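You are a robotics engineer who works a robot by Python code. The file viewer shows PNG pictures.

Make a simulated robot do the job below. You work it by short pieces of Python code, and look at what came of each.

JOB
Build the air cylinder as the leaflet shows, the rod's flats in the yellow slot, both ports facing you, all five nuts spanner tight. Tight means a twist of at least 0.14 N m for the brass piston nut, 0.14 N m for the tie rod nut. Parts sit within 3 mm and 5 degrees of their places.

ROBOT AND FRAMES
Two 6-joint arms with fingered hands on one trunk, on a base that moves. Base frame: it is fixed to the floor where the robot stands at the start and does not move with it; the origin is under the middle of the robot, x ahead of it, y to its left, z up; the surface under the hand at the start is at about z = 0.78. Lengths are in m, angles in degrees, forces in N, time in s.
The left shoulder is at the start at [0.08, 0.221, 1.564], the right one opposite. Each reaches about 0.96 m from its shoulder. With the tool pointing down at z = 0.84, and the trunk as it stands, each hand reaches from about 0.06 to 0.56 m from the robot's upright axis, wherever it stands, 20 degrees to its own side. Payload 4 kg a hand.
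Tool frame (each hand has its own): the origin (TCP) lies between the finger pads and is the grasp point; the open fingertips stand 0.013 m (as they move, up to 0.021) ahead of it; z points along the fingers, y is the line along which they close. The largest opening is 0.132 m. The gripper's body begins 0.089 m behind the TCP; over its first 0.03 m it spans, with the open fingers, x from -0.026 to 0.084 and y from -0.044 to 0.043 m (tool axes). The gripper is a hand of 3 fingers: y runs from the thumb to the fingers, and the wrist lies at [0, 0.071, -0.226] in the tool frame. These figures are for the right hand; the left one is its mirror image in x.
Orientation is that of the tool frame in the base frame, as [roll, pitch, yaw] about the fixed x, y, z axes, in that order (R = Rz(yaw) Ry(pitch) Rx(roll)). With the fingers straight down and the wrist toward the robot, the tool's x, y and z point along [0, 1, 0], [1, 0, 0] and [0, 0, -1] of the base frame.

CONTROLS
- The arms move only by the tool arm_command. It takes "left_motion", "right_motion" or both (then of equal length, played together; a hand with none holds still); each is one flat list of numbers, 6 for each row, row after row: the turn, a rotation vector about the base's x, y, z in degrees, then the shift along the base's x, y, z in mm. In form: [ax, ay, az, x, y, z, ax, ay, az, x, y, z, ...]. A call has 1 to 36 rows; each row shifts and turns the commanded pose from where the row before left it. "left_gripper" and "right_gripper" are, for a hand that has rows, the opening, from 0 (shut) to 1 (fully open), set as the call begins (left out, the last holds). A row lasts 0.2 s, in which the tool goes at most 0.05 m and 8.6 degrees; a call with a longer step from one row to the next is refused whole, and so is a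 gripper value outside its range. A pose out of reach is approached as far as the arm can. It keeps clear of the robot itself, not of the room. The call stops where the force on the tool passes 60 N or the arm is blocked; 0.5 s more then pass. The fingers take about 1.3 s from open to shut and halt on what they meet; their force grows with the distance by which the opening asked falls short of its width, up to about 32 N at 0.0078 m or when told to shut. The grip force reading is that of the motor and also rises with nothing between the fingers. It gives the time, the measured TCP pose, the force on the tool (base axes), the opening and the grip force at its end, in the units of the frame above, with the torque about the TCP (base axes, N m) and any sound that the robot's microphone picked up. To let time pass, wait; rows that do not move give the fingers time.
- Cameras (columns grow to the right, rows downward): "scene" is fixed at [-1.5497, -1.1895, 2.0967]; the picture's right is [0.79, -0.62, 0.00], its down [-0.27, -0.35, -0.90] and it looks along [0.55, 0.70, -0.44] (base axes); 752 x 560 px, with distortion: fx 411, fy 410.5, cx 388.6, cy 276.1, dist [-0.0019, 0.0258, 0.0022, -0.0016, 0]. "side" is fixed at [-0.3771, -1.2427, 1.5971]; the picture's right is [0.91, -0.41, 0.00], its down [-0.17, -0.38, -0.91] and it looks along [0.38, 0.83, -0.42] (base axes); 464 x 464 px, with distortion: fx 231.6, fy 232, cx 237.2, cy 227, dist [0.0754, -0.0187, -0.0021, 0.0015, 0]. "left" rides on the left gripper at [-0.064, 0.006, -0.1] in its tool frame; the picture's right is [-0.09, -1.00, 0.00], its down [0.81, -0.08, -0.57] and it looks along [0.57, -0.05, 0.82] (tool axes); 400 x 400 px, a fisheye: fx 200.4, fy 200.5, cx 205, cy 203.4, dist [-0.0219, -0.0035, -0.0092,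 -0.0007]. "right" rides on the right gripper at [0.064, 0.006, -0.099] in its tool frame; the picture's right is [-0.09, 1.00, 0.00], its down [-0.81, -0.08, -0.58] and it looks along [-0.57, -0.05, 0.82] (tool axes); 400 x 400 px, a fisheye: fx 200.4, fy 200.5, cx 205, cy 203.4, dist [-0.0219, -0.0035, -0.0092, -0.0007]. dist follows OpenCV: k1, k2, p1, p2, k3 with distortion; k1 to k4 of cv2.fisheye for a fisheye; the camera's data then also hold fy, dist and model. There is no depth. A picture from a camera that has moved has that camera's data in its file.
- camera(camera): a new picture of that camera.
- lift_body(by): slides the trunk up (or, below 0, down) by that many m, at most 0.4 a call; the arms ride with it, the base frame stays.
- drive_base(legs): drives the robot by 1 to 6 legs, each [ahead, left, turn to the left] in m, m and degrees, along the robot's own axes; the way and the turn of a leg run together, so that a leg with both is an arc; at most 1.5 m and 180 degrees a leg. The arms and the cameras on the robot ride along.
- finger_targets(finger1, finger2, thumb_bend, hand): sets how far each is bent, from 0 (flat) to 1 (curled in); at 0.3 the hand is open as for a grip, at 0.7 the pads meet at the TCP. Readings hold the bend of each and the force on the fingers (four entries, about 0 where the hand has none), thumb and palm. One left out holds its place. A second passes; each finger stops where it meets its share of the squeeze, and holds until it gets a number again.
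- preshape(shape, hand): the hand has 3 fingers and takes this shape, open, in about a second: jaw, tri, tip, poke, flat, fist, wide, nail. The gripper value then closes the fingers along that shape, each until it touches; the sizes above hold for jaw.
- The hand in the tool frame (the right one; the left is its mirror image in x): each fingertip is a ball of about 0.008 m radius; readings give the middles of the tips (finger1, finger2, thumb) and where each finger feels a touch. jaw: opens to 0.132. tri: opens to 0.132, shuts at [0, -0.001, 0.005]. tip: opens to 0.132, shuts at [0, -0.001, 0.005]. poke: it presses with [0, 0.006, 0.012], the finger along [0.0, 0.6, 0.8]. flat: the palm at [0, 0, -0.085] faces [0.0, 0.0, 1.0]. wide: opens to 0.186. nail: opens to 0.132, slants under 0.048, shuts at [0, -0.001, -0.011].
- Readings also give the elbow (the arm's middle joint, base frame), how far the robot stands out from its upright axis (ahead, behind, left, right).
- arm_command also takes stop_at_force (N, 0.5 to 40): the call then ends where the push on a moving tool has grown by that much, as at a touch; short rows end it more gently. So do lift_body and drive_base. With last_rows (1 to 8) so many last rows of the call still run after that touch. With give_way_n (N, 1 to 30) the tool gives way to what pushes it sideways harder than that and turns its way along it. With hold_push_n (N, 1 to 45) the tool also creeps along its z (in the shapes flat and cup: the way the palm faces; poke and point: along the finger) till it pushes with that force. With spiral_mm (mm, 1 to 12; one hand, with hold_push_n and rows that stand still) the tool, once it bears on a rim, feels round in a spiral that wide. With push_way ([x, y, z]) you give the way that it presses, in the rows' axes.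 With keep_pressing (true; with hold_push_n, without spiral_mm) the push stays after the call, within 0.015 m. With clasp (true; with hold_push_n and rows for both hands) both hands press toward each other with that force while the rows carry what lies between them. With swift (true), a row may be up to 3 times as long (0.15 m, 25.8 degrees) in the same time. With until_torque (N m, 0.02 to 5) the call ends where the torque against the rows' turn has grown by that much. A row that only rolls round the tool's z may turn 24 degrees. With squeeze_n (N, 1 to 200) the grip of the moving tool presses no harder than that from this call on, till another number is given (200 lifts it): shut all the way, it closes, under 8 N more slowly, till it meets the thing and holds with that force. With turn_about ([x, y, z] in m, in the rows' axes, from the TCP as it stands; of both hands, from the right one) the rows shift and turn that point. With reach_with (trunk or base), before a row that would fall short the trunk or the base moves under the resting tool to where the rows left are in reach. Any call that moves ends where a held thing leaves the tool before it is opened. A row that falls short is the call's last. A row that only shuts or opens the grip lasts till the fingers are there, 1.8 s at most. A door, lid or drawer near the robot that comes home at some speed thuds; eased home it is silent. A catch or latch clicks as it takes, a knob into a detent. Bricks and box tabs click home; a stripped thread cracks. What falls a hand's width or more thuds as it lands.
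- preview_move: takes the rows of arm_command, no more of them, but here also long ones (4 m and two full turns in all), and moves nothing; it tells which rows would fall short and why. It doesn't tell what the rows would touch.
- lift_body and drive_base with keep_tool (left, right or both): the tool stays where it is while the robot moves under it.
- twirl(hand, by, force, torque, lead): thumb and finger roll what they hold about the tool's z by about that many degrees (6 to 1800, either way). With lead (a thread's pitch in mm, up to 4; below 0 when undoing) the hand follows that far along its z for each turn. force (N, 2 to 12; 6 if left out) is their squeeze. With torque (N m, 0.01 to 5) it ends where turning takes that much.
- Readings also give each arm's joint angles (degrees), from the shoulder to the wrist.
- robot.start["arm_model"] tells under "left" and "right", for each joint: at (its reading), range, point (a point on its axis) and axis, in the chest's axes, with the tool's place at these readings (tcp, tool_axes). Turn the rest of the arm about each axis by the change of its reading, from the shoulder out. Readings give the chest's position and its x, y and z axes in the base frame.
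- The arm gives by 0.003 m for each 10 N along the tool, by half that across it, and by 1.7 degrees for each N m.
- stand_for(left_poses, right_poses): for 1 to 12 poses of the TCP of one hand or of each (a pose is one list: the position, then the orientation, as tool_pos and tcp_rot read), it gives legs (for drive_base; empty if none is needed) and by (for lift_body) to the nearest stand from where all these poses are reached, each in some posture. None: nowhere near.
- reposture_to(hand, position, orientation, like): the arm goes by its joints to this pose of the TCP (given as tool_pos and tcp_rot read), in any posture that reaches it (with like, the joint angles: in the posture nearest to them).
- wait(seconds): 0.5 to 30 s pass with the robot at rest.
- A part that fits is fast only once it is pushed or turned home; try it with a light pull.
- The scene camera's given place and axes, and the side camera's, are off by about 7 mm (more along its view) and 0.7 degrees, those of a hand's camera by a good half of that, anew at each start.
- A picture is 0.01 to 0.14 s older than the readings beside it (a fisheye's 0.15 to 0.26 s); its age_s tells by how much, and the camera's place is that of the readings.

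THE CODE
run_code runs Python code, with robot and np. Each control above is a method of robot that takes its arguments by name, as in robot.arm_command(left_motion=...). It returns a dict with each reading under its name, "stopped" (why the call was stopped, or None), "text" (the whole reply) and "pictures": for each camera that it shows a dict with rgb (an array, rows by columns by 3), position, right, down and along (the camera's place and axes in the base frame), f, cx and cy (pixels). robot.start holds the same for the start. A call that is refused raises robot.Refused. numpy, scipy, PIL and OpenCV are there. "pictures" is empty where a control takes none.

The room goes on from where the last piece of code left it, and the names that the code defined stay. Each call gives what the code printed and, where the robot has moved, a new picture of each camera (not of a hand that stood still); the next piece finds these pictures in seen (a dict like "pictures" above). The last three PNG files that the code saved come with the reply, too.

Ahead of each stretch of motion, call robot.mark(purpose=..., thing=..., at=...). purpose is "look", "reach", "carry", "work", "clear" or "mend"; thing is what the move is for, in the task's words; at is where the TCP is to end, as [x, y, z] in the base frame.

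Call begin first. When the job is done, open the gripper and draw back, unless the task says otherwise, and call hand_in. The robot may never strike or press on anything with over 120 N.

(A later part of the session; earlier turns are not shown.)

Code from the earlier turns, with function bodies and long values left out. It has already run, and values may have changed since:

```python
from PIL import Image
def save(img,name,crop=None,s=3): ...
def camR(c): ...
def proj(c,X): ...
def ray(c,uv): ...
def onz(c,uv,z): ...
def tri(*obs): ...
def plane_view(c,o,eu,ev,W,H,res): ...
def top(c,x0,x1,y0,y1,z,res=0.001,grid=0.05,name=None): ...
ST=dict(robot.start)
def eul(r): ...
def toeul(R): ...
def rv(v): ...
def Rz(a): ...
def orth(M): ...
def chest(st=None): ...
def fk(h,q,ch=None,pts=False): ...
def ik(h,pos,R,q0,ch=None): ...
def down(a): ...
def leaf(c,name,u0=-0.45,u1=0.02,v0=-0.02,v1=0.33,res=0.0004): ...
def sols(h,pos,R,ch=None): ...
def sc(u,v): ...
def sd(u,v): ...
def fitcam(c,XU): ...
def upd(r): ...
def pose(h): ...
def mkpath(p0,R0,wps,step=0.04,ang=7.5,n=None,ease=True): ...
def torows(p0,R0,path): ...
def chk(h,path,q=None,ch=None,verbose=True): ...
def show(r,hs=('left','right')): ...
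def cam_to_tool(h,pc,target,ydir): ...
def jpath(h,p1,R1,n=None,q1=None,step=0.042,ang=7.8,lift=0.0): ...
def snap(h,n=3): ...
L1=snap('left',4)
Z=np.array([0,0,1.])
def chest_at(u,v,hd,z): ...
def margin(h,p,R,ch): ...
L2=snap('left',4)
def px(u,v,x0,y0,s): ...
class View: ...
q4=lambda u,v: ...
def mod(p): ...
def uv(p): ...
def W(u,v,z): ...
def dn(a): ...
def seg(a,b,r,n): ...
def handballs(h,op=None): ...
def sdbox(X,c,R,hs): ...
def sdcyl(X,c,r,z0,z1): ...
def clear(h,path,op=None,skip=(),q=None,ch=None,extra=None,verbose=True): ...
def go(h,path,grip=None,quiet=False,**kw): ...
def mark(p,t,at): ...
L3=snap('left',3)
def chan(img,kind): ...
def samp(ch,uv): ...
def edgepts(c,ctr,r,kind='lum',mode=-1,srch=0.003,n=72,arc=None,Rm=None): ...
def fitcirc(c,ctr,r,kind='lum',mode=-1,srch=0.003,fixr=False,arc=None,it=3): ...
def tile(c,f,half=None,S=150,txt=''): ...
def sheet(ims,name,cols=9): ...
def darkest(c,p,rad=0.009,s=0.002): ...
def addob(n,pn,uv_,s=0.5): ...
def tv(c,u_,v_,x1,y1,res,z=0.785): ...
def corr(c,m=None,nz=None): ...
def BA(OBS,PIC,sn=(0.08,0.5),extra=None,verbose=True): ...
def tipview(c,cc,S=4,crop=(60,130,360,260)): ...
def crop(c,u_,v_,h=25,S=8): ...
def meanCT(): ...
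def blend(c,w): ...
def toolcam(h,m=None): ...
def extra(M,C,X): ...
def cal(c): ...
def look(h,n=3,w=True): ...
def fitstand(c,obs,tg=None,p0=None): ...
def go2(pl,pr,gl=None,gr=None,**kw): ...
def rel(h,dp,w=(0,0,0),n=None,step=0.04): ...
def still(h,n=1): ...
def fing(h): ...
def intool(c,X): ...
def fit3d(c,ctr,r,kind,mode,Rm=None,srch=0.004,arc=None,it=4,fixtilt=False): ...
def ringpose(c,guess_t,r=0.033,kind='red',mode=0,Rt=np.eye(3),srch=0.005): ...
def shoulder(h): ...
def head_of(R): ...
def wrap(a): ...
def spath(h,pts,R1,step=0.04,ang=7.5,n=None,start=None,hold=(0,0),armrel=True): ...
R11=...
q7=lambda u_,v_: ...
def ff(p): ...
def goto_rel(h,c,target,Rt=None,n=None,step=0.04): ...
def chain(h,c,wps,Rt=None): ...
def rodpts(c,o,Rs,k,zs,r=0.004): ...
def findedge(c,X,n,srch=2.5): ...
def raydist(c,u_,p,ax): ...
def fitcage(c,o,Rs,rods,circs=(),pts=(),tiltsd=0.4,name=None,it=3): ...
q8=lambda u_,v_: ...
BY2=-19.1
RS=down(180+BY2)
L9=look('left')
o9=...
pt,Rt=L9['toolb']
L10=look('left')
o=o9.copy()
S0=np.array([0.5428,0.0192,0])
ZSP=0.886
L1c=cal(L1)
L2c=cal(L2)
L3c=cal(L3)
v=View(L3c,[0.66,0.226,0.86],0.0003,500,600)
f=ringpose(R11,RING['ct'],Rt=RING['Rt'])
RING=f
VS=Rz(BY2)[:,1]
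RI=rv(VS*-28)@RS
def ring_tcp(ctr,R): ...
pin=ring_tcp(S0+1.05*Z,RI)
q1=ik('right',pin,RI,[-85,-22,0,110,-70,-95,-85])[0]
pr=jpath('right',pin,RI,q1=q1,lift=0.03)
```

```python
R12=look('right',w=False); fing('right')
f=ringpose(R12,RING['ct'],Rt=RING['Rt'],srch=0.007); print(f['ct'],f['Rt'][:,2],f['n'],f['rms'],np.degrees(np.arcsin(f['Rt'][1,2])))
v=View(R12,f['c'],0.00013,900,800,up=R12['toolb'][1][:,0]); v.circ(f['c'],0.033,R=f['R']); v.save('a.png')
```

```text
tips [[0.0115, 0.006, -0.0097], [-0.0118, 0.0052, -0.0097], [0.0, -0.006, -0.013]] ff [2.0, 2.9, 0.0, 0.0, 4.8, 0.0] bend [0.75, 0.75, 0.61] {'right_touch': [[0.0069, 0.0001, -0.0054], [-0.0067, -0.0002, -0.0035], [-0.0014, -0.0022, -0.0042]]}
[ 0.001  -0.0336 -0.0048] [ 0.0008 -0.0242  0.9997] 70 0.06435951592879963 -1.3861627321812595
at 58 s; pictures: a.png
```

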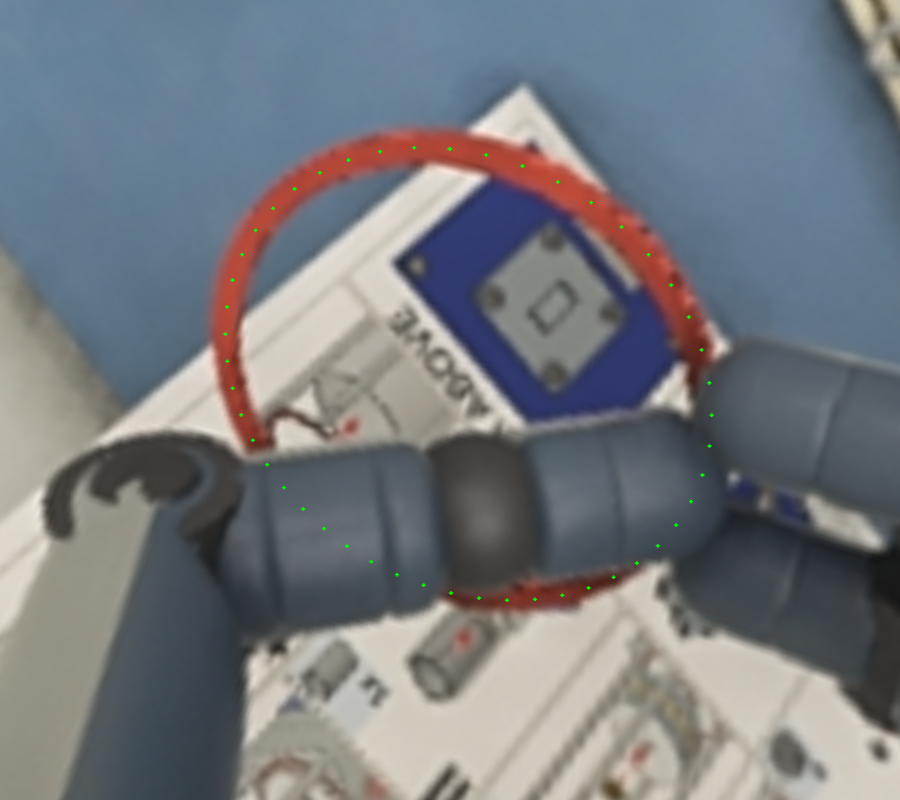

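```python
RING=f
p,R=pose('left'); up=mkpath(p,R,[(np.r_[p[:2],1.04],R,0.02)])
ROD=np.array([0.655,0.229,0])
pl=up+spath('left',[W(0.52,0.29,1.045),ROD+0.95*Z],dn(-135),start=up[-1],hold=(0.0,0.0))
clear('left',pl[len(up):],op=0.04,q=chk('left',up)[0])
pin=ring_tcp(S0+1.058*Z,RI); q1=ik('right',pin,RI,[-85,-22,0,110,-70,-95,-85])[0]
pr=jpath('right',pin,RI,q1=q1,lift=0.035,n=13); clear('right',pr,op=0.0,extra=np.array([[0,-0.033,0,0.02],[0,-0.06,0,0.008]]))
pr=still('right',len(up)+2)+pr
mark('carry','O-ring',pin)
r=go2(pl,pr)
if r:
    R13=look('right'); L11=look('left',w=False); fing('right'); save(R13['rgb'],'a.png',(60,40,340,340),4)
    f=ringpose(R13,RING['ct'],Rt=RING['Rt'],srch=0.007); print(f['ct'],f['Rt'][:,2],f['n'],f['rms'],np.degrees(np.arcsin(f['Rt'][1,2])))
    save(L11['rgb'],'b.png',(100,60,300,260),5)
```

```text
left rows 7 worst 0.0 maxjump 3 end [ -58  -15    0  129  -32  -89 -129]
left 8 rows; ikerr 0.0 jump 7 margin 11 [ -12  -27    0  122  -34  -74 -119] {'cage': (0.011, 0), 'rod': (0.006, 7)}
right 13 rows; ikerr 0.0 jump 7 margin 18 [ -86  -25    0  126  -68  -91 -101] {'cage': (0.002, 10)}
t=63.4 stopped=None
 left pos=[0.6563, 0.2275, 0.9507] rot=[-180.0, 0.4, -63.6] F=[0.5, -0.3, 0.6] M=[0.01, -0.04, 0.02] open=0.034 grip=0.1 q=[-12.5, -27.6, 0.0, 122.7, -34.5, -74.2, -119.1]
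 right pos=[0.5146, 0.0302, 1.0381] rot=[-152.2, -0.4, -109.0] F=[0.5, -0.6, 0.0] M=[0.0, -0.03, 0.01] open=0.0 grip=4.8 q=[-87.4, -25.2, 0.0, 126.0, -67.7, -92.0, -101.1]
 tips [[0.0123, 0.0042, -0.01], [-0.0118, 0.0039, -0.011], [-0.0004, -0.0062, -0.0119]] ff [1.8, 2.8, 0.1, 0.1, 4.7, 0.0] bend [0.75, 0.76, 0.61] {'right_touch': [[0.0078, -0.0001, -0.0045], [-0.0067, -0.0002, -0.0042], [-0.0007, -0.0028, -0.0036]]}
[ 0.0016 -0.0292  0.0118] [-0.1231  0.5613  0.8184] 40 0.10724804470874441 34.144668166443495
at 64 s; pictures: scene, right, left, side, a.png, b.png
```

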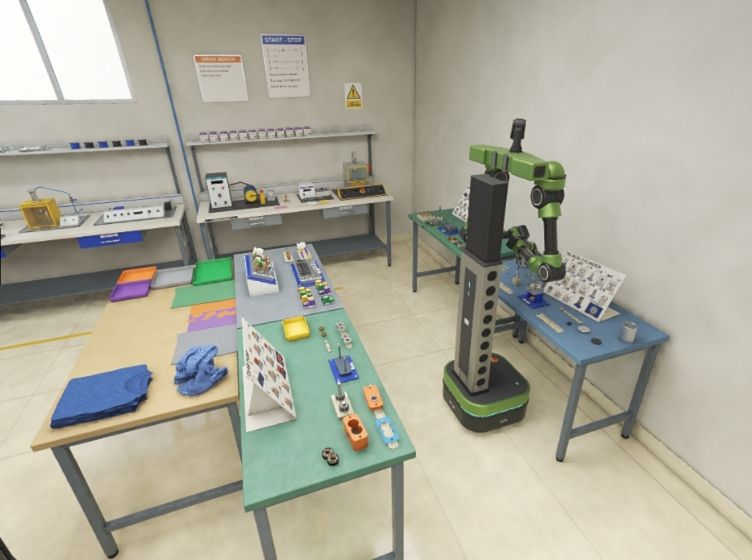

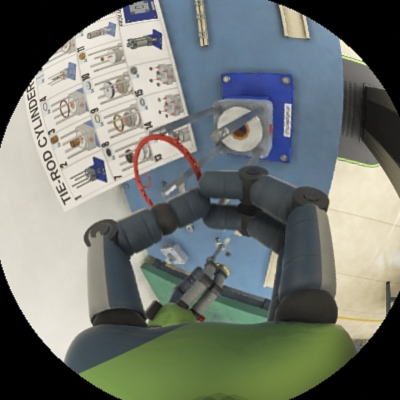

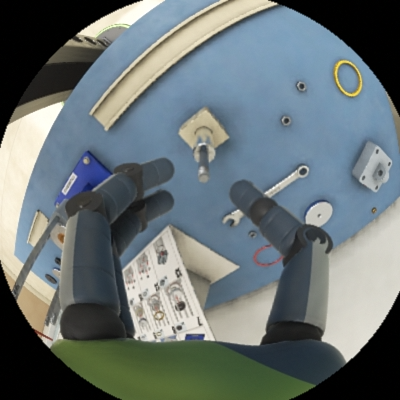

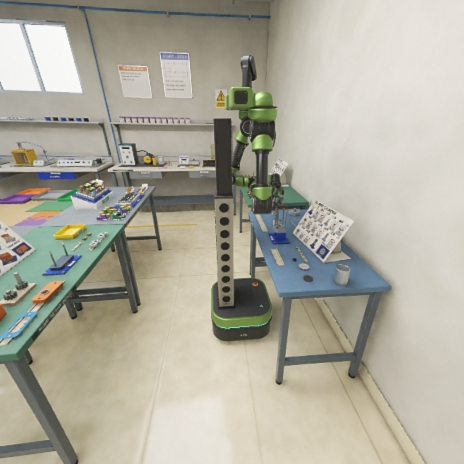

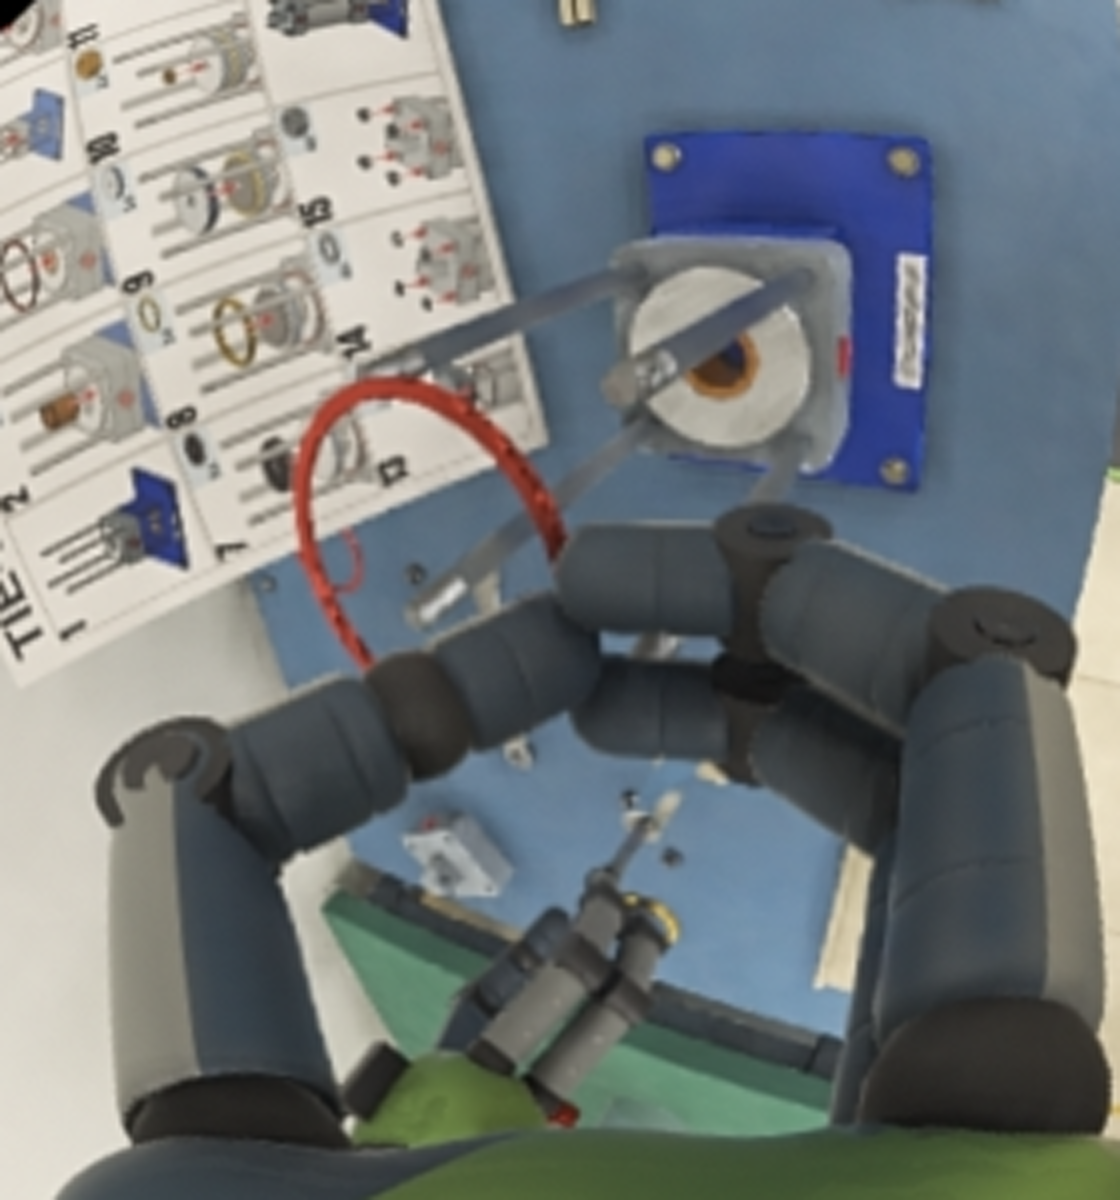

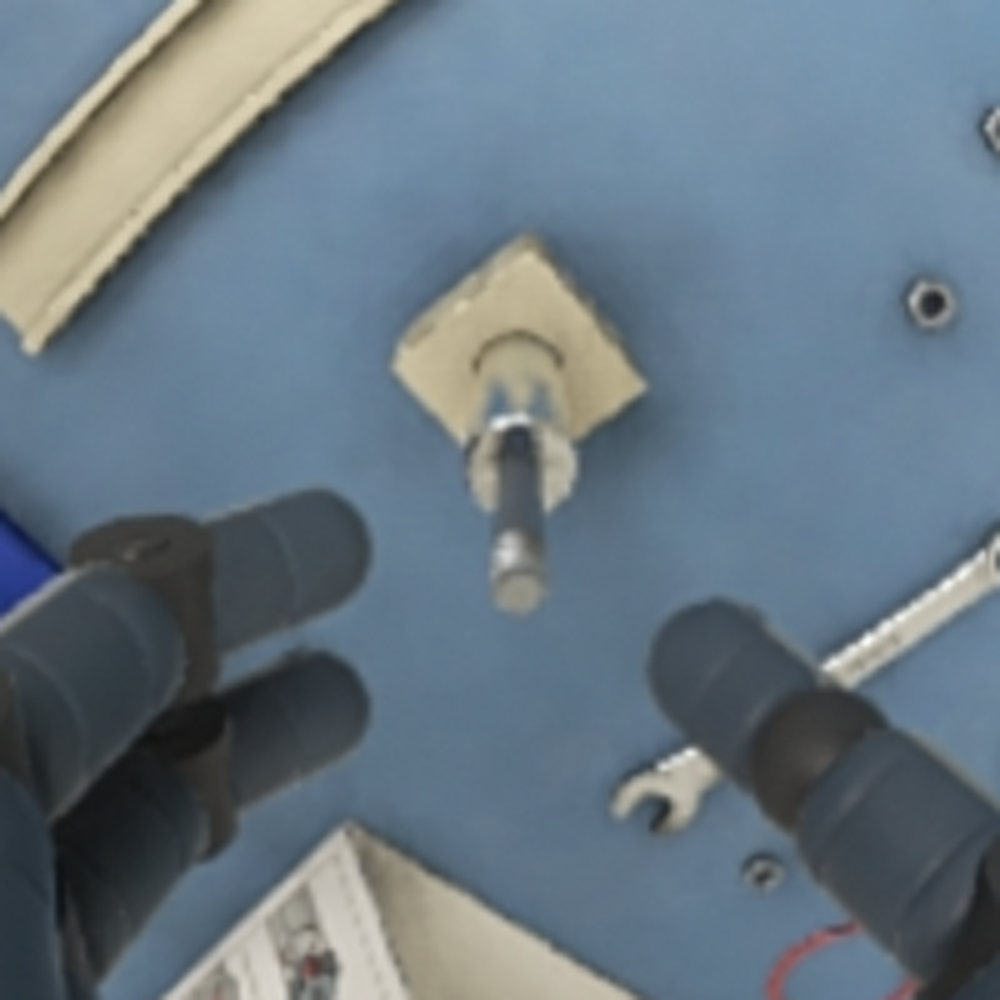

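```python
def ringpinch(c,r=0.033,kind='red',cord=np.array([0.001,-0.0008,-0.004])):
    "search droop angle about the pinch, then refine"
    p,R=c['toolb']; ch_=chan(c['rgb'],kind); best=[]
    t=np.linspace(0,2*np.pi,90)
    for a in range(-15,80,2):
        for yw in (-6,-3,0,3,6):
            Rt=rv([-a,0,0])@rv([0,0,yw]); ct=cord+Rt@[0,-r,0]; X=p+(ct+np.c_[r*np.cos(t),r*np.sin(t),0*t]@Rt.T)@R.T
            best.append((np.clip(samp(ch_,proj(c,X)),0,None).mean(),a,yw,ct,Rt))
    b=max(best,key=lambda x:x[0]); f=ringpose(c,b[3],r,kind,0,Rt=b[4],srch=0.004); f['a']=b[1]; return f
ims=[]
for i in range(4):
    c=look('right',n=1); f=ringpinch(c); print(ST['clock'],f['a'],f['ct'],f['Rt'][:,2],f['n'],ST['right_finger forces'],ST['right_finger_force'],uv(f['c']))
    v=View(c,f['c'],0.0002,550,550,up=c['toolb'][1][:,0]); v.circ(f['c'],0.033,R=f['R']); ims.append(v.im)
sheet(ims,'a.png',2); R14=c
```

```text
64.5 -15 [ 0.0003 -0.0329 -0.0121] [-0.09   -0.3362  0.9375] 82 [1.6, 3.4, 0.0, 0.0, 5.2, 0.1] 4.9 [0.5016 0.1951 1.0643]
65.0 -15 [ 0.0002 -0.0333 -0.011 ] [-0.088  -0.2892  0.9532] 81 [1.8, 3.4, 0.0, 0.1, 5.4, 0.1] 5.3 [0.5024 0.1952 1.0634]
65.5 -15 [ 0.0002 -0.0333 -0.0108] [-0.0919 -0.2944  0.9513] 82 [1.9, 3.5, 0.1, 0.1, 5.4, 0.0] 4.7 [0.5025 0.1952 1.0633]
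66.0 -15 [ 0.0002 -0.0338 -0.0095] [-0.107  -0.2598  0.9597] 81 [2.6, 2.2, 0.0, 0.1, 4.8, 0.0] 5.5 [0.5036 0.1952 1.0623]
at 66 s; pictures: scene, side, a.png
```

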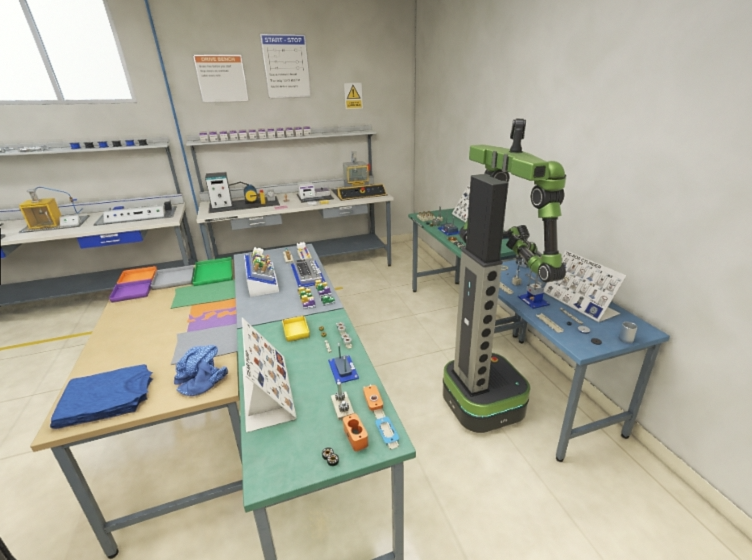

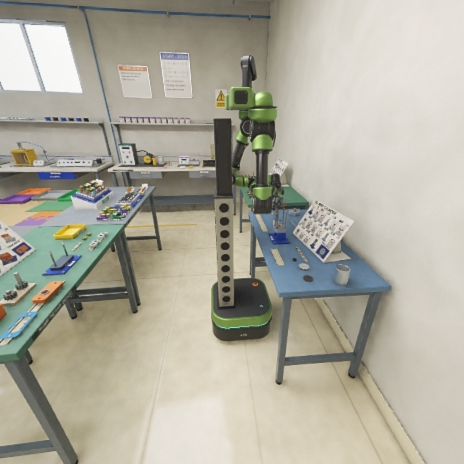

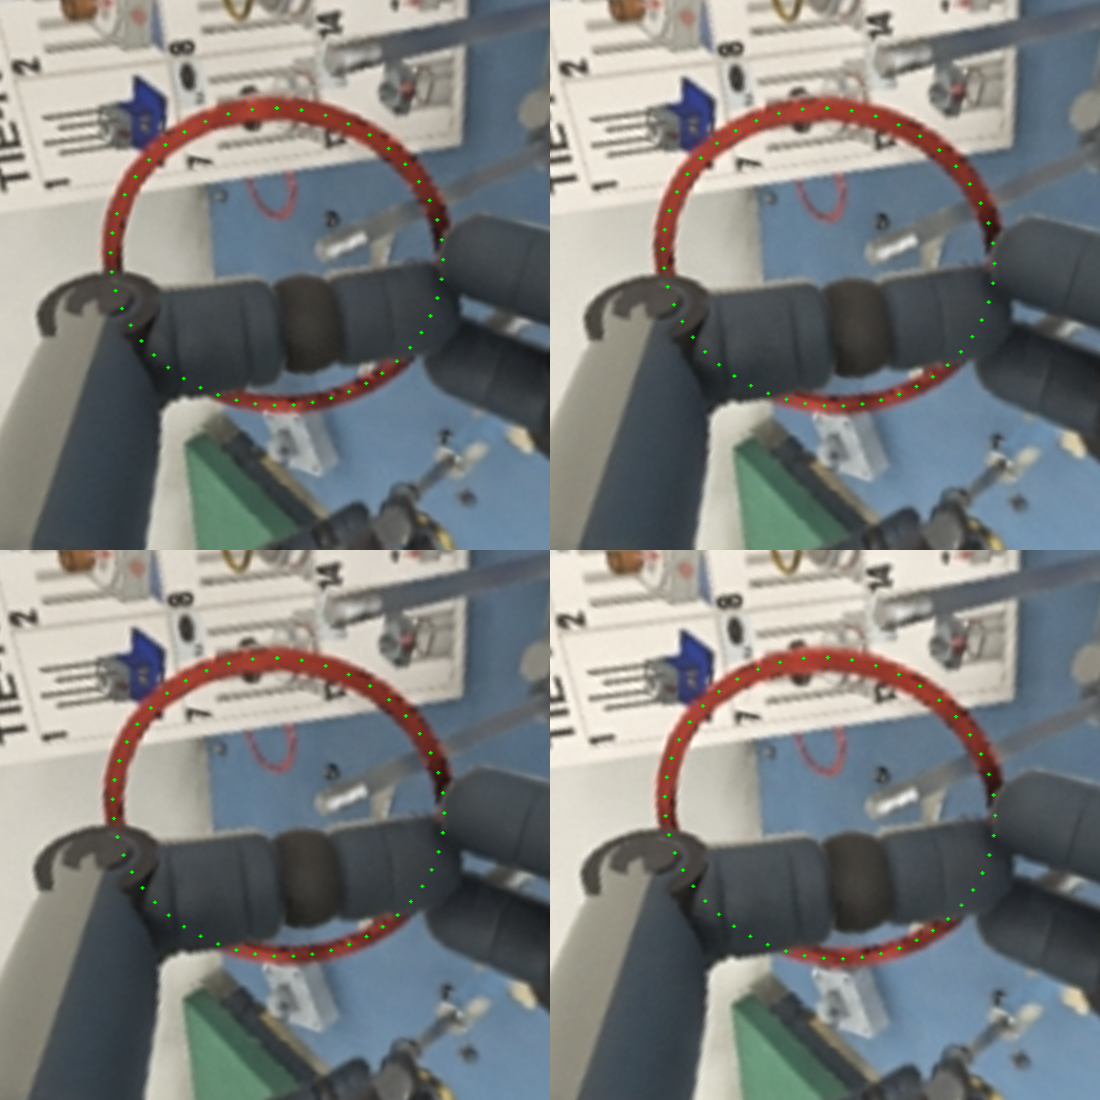

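```python
R14=look('right',w=False); RING=ringpinch(R14)
f=fitcirc(R14,S0+ZSP*Z,0.031,'lum',-1,0.003); g=fitcirc(R14,f['c'],0.014,'warm',-1,0.002); print(uv(f['c']),f['r']*2,uv(g['c']),g['r']*2)
oR_,Rs_=fitcage(R14,f['c'],Rz(BY2),{'NR':(0.89,0.998),'FR':(0.90,0.998),'FL':(0.90,0.998)},[(ZSP,0.031,'lum',-1,None)],name='a.png')
pt,Rt=R14['toolb']; cord=RING['c']+RING['R'][:,1]*0.033; print('cord',uv(cord),'ring',uv(RING['c']),'tool',uv(pt),'tilt',np.degrees(np.arccos(abs(RING['R'][2,2]))))
```

```text
[0.5077 0.1943 0.886 ] 0.0618840297434078 [0.5074 0.1943 0.886 ] 0.02782912220635016
cage [0.5441 0.0216 0.8836] uv [0.5085 0.1949 0.8836] tilt [-0.8343  0.0116] yaw -18.77 dr [-0.198   0.1818] sd [0.64 0.21 1.62 0.15 0.45 0.12]
cord [0.4793 0.1951 1.0398] ring [0.5033 0.1951 1.0624] tool [0.4781 0.1954 1.0383] tilt 43.49658541908531
at 66 s; pictures: a.png
```

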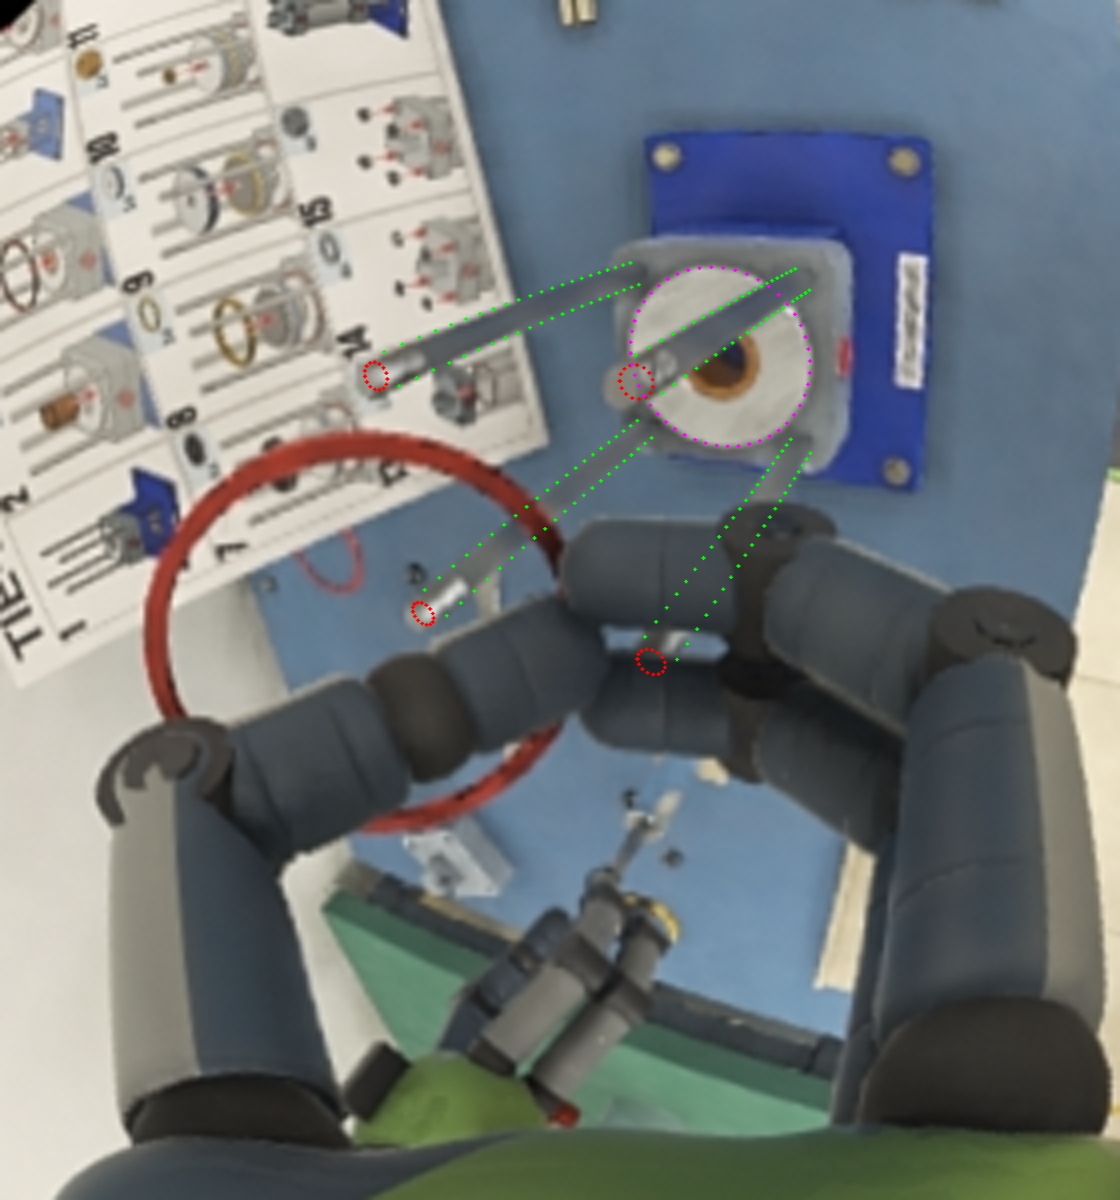

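```python
mark('carry','O-ring',pt+W(-0.003,-0.0005,-0.137))
r=go('right',chain('right',R14,[(pt+W(-0.0018,-0.0005,-0.012),0.02),(pt+W(-0.0028,-0.0005,-0.137),0.02)]),stop_at_force=2.5); fing('right')
R15=look('right'); RING=ringpinch(R15); save(R15['rgb'],'a.png',(60,40,340,340),4)
f=fitcirc(R15,S0+ZSP*Z,0.031,'lum',-1,0.003); g=fitcirc(R15,f['c'],0.014,'warm',-1,0.002); print(uv(f['c']),f['r']*2,uv(g['c']),g['r']*2)
pt,Rt=R15['toolb']; cord=RING['c']+RING['R'][:,1]*0.033; print('cord',uv(cord),'ring',uv(RING['c']),'tool',uv(pt),'tilt',np.degrees(np.arccos(abs(RING['R'][2,2]))))
```

```text
t=72.1 stopped=None
 right pos=[0.5127, 0.0299, 0.8998] rot=[-152.2, -0.4, -109.0] F=[0.3, 0.4, -0.8] M=[0.02, 0.03, 0.03] open=0.0 grip=5.4 q=[-87.7, -22.7, 0.0, 101.1, -68.5, -83.8, -80.3]
 tips [[0.0115, 0.0055, -0.0108], [-0.0119, 0.0046, -0.0102], [0.0003, -0.0051, -0.0119]] ff [2.5, 2.7, 0.0, 0.0, 5.0, 0.1] bend [0.75, 0.75, 0.61] {'right_touch': [[0.0075, 0.0, -0.0047], [-0.0072, -0.0002, -0.0045], [-0.0011, -0.0025, -0.0033]]}
[0.5078 0.1945 0.886 ] 0.06198303775461283 [0.5071 0.1952 0.886 ] 0.026739065300509395
cord [0.4749 0.1932 0.9053] ring [0.5069 0.1931 0.9133] tool [0.4759 0.1943 0.9011] tilt 14.003369424514014
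at 73 s; pictures: scene, right, side, a.png
```

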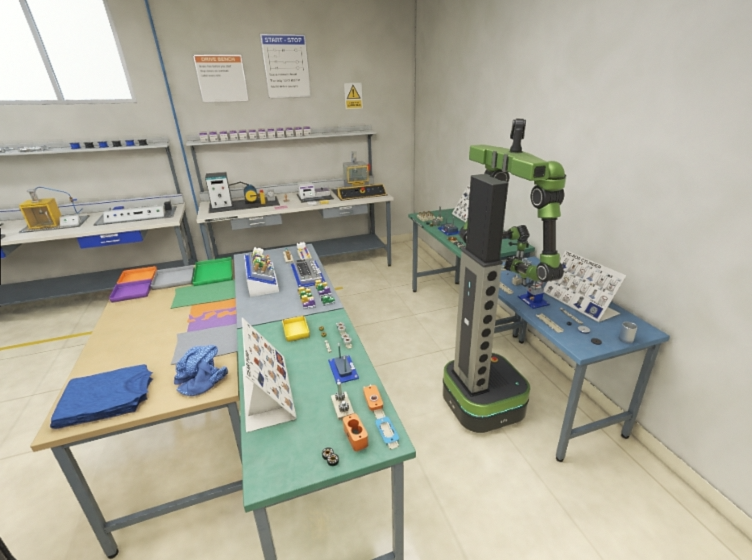

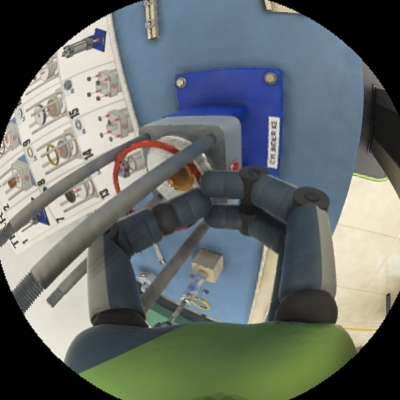

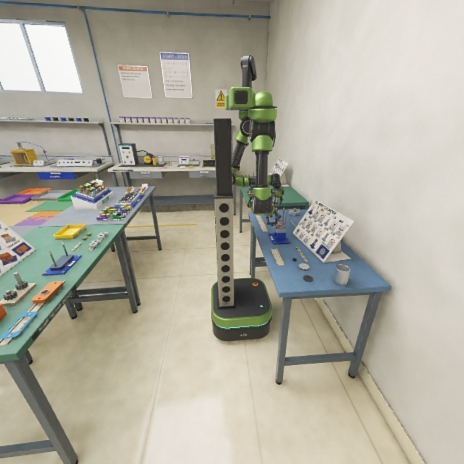

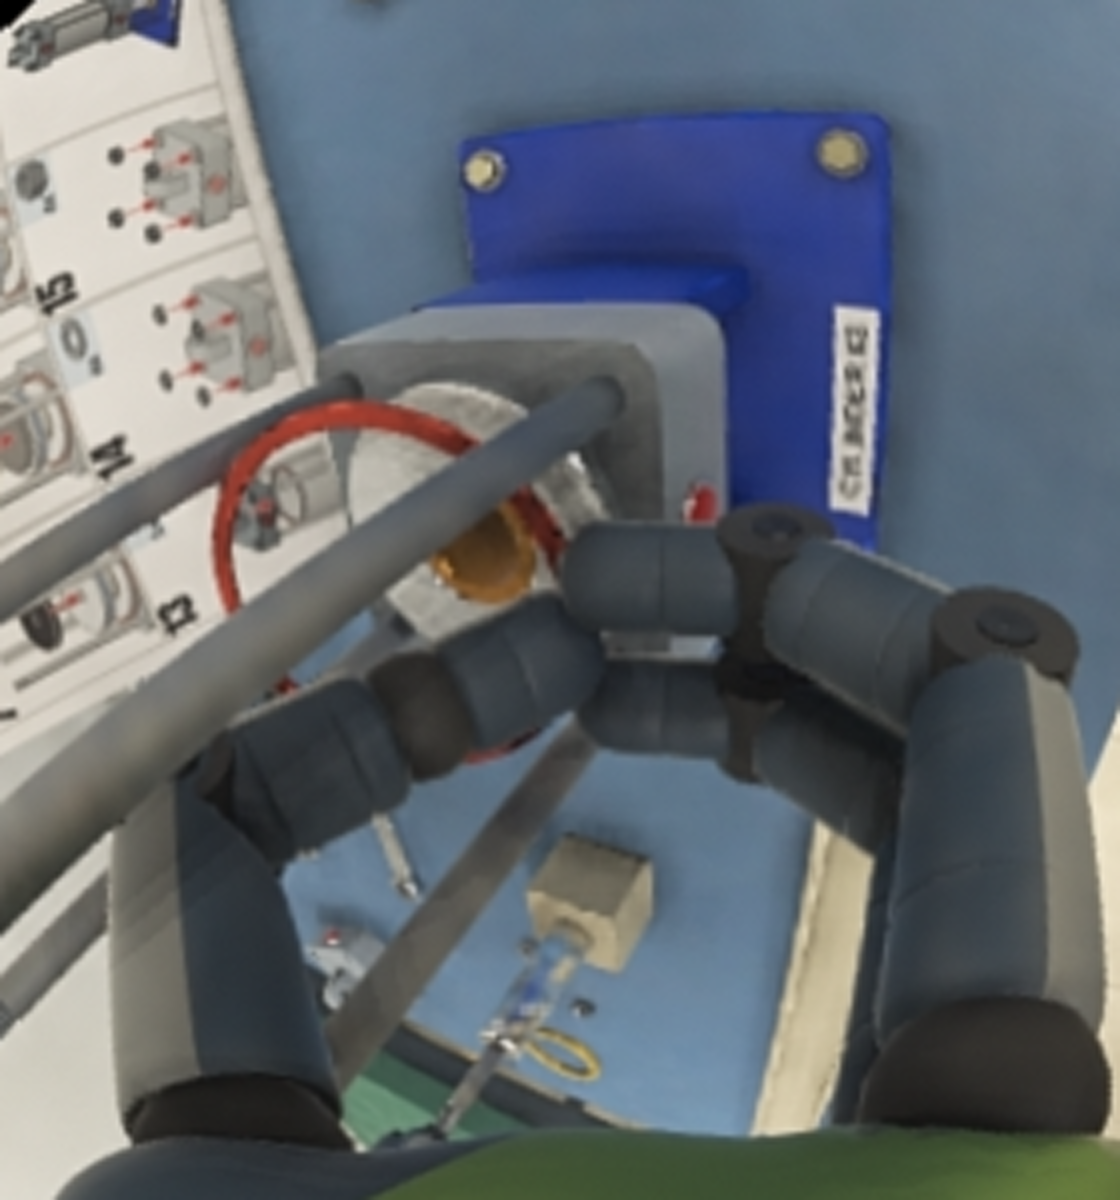

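```python
r=go('right',chain('right',R15,[(pt+W(0.0006,0.001,-0.004),0.003),(pt+W(0.0006,0.001,-0.0145),0.002)]),stop_at_force=2); fing('right')
mark('clear','O-ring',pose('right')[0]+0.02*Z)
r=go('right',still('right',1),grip=0.11,squeeze_n=200); fing('right')
R16=look('right'); save(R16['rgb'],'a.png',(100,90,280,250),6)
```

```text
t=74.7 stopped=None
 right pos=[0.5153, 0.0316, 0.8857] rot=[-152.2, -0.3, -108.9] F=[-0.3, 0.7, 0.5] M=[-0.01, 0.01, -0.02] open=0.0 grip=4.7 q=[-87.5, -21.8, 0.0, 97.8, -68.8, -82.8, -78.1]
 tips [[0.0115, 0.0055, -0.0108], [-0.0119, 0.0055, -0.0102], [0.0003, -0.0051, -0.0119]] ff [2.7, 2.9, 0.0, 0.0, 5.3, 0.0] bend [0.75, 0.75, 0.61] {'right_touch': [[0.0077, 0.0002, -0.0047], [-0.0066, 0.0005, -0.0037], [-0.0006, -0.0021, -0.0043]]}
t=75.9 stopped=None
 right pos=[0.5154, 0.0315, 0.8855] rot=[-152.3, -0.4, -109.0] F=[0.0, -0.3, -0.1] M=[0.01, 0.0, -0.03] open=0.0144 grip=0.0 q=[-87.4, -21.8, 0.0, 97.8, -68.8, -82.7, -78.1]
 tips [[0.0117, 0.0149, -0.0114], [-0.0114, 0.0146, -0.0094], [0.0, -0.0163, -0.0124]] ff [0.0, 0.0, 0.0, 0.0, 0.0, 0.0] bend [0.71, 0.71, 0.51] {'right_touch': [[0.0077, 0.0002, -0.0047], [-0.0066, 0.0005, -0.0037], [-0.0006, -0.0021, -0.0043]]}
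at 76 s; pictures: scene, right, side, a.png
```

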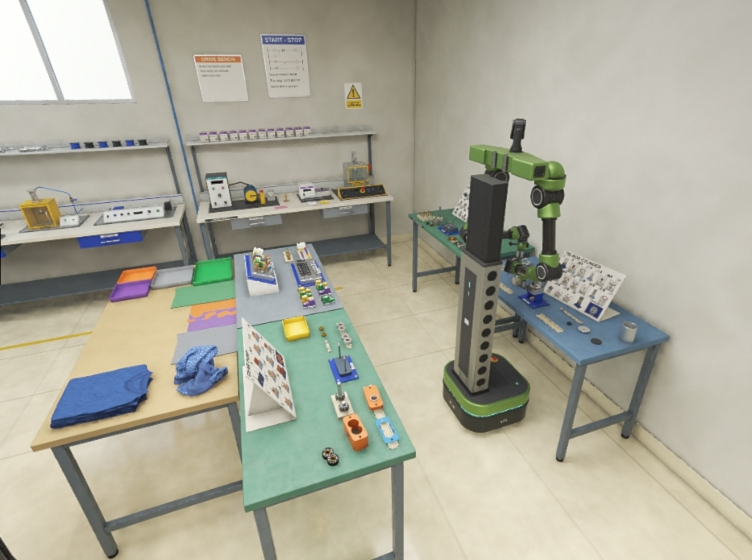

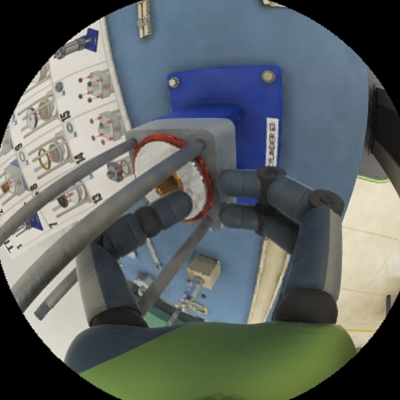

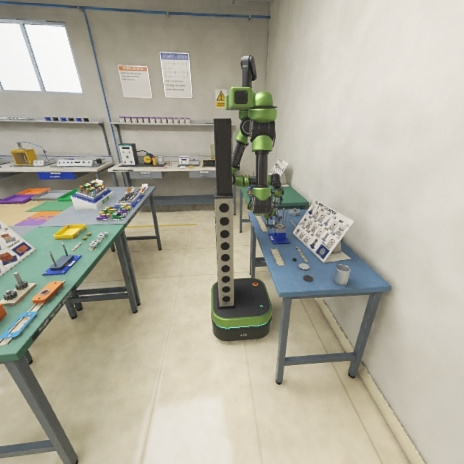

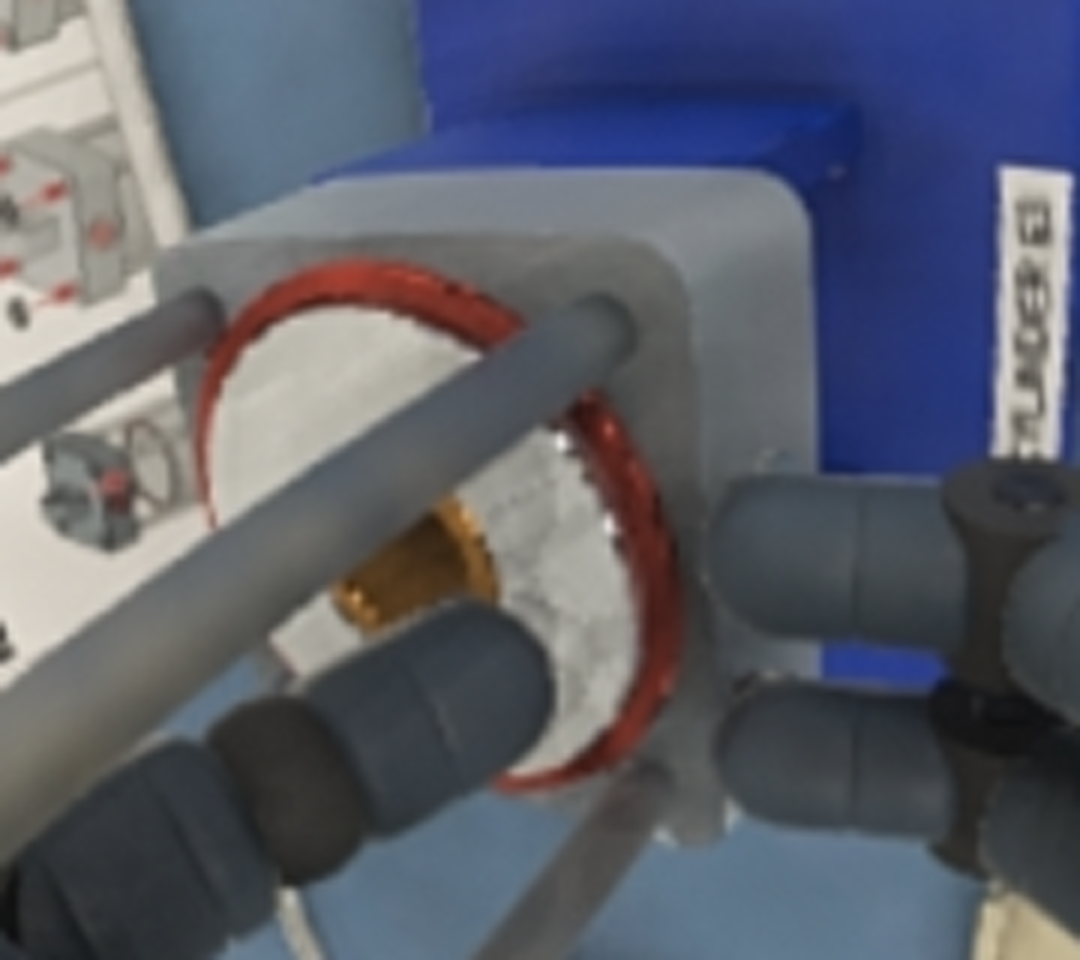

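```python
f=fit3d(R16,W(0.5078,0.1945,0.884),0.033,'red',0,srch=0.003); print('ring',uv(f['c']),f['R'][:,2],f['n'])
L11=look('left',w=False)
top_=tri((L11,px(519,591,100,60,5)),(L1c,px(914,385,100,0,4)),(L2c,px(465,689,0,0,3))); print(top_)
v3=View(L3c,[0.66,0.226,0.86],0.0003,500,600)
print(tri((L11,px(519,591,100,60,5)),(L3c,v3.uv(263,106)))); print(tri((L11,px(522,463,100,60,5)),(L3c,v3.uv(262,240))))
RD=np.array([0.6555,0.2275,0])
v=View(L11,RD+0.87*Z,0.0001,700,1000); w=View(R16,RD+0.85*Z,0.0002,500,1000)
for q in (v,w):
    q.circ(RD+0.92*Z,0.004,n=12); q.circ(RD+0.876*Z,0.010,n=24); q.circ(RD+0.816*Z,0.010,n=24)
Image.fromarray(np.hstack([v.im,w.im])).save('a.png')
```

```text
ring [0.5085 0.1944 0.885 ] [-0.0339 -0.0186  0.9993] 76
(array([0.6561, 0.2282, 0.9242]), [array([-1.43, -6.06]), array([-0.53, -1.72]), array([0.22, 1.71])])
(array([0.6572, 0.2284, 0.9329]), [array([-0.01,  0.03]), array([ 0.01, -0.01])])
(array([0.6573, 0.2287, 0.8838]), [array([-0.09,  0.21]), array([ 0.04, -0.1 ])])
at 76 s; pictures: a.png
```

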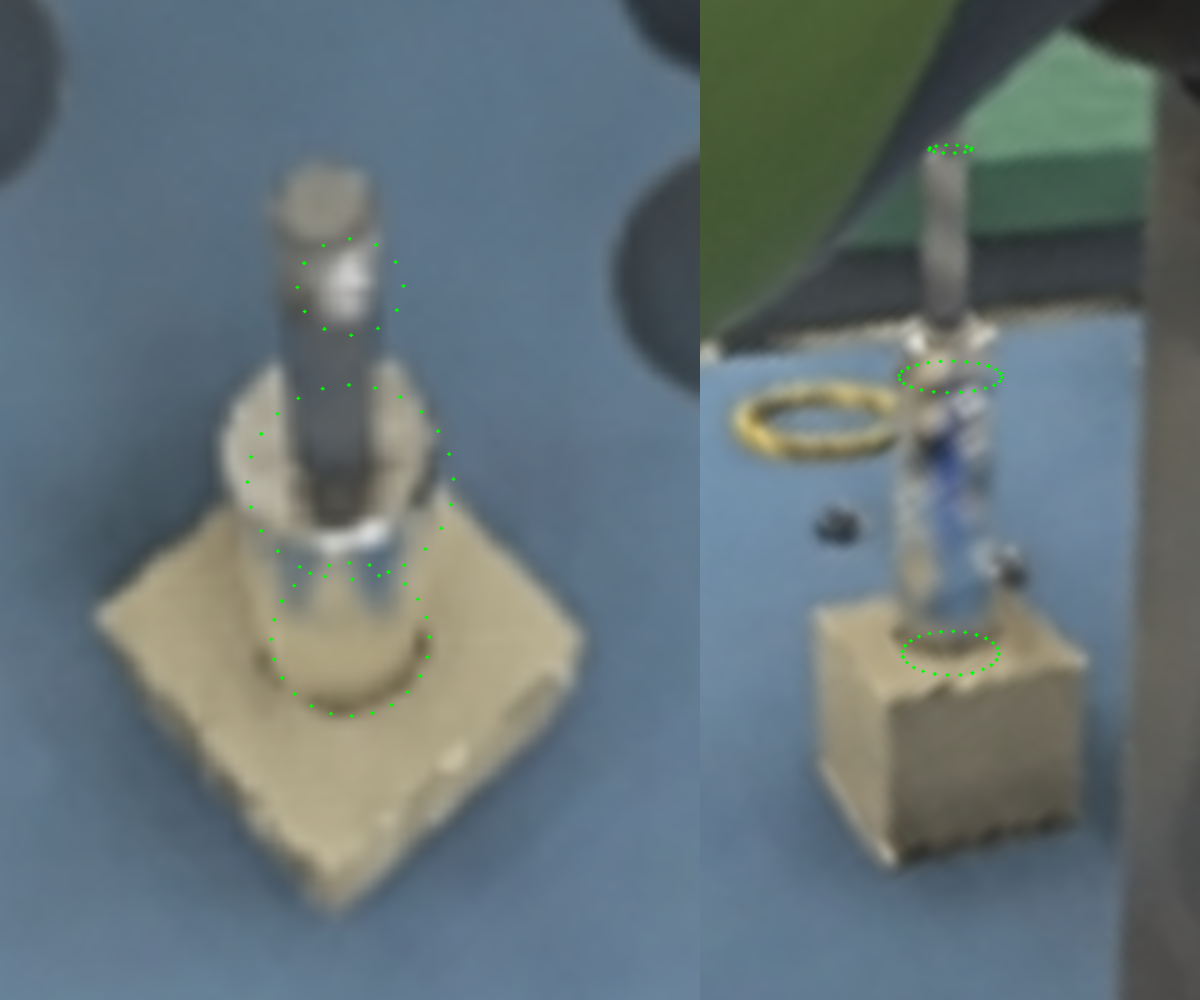

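```python
RD=np.array([0.6573,0.2286,0]); Rg=dn(-135)
t=RD+0.8845*Z-Rg@[0,0.0024,0]
mark('reach','piston rod',t)
r=upd(robot.preshape(shape='tip',hand='left')); fing('left')
r=go('left',chain('left',L11,[(t+0.045*Z,0.025),(t,0.025)],Rg),grip=0.28); fing('left')
r=go('left',still('left',1),grip=0,squeeze_n=14); fing('left')
L12=look('left'); fing('left'); save(L12['rgb'],'a.png',(130,100,280,270),6)
```

```text
tips [[-0.0121, 0.0731, 0.0064], [0.0123, 0.0723, 0.0056], [0.0001, -0.0752, 0.0036]] ff [0.0, 0.1, 0.1, 0.0, 0.0, 0.0] bend [0.3, 0.31, 0.28] {'left_touch': [[-0.0088, 0.013, 0.005], [0.0077, 0.0135, 0.0052], [-0.0004, -0.0122, 0.0039]]}
t=78.5 stopped=None
 left pos=[0.6601, 0.2313, 0.884] rot=[-179.8, -0.1, -63.5] F=[0.4, 0.6, 0.1] M=[-0.03, -0.06, 0.02] open=0.0684 grip=0.1 q=[-11.0, -26.6, 0.0, 110.8, -36.5, -64.0, -113.4]
 tips [[-0.0122, 0.0428, 0.0045], [0.0121, 0.041, 0.0048], [0.0, -0.0429, 0.0038]] ff [0.0, 0.1, 0.1, 0.1, 0.0, 0.0] bend [0.49, 0.5, 0.49] {'left_touch': [[-0.0088, 0.013, 0.005], [0.0077, 0.0135, 0.0052], [-0.0004, -0.0122, 0.0039]]}
t=81.8 stopped=None
 left pos=[0.6606, 0.2308, 0.884] rot=[-179.8, -0.1, -63.6] F=[-0.6, -0.5, 0.0] M=[-0.04, 0.03, 0.0] open=0.0112 grip=11.4 q=[-11.1, -26.5, 0.0, 110.7, -36.5, -64.2, -113.4]
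 tips [[-0.0118, 0.0117, 0.005], [0.0121, 0.0145, 0.0042], [0.0, -0.0133, 0.0036]] ff [4.5, 7.2, 0.0, 0.1, 10.2, 0.1] bend [0.68, 0.66, 0.67] {'left_touch': [[-0.0071, 0.0085, 0.0054], [0.0076, 0.0106, 0.0048], [0.0005, -0.0055, 0.0042]]}
 tips [[-0.0118, 0.0117, 0.005], [0.0121, 0.0145, 0.0042], [0.0, -0.0133, 0.0036]] ff [4.4, 7.4, 0.0, 0.1, 10.2, 0.0] bend [0.68, 0.66, 0.67] {'left_touch': [[-0.0071, 0.0094, 0.0052], [0.0077, 0.0107, 0.0047], [0.0007, -0.0057, 0.004]]}
at 82 s; pictures: scene, left, side, a.png
```

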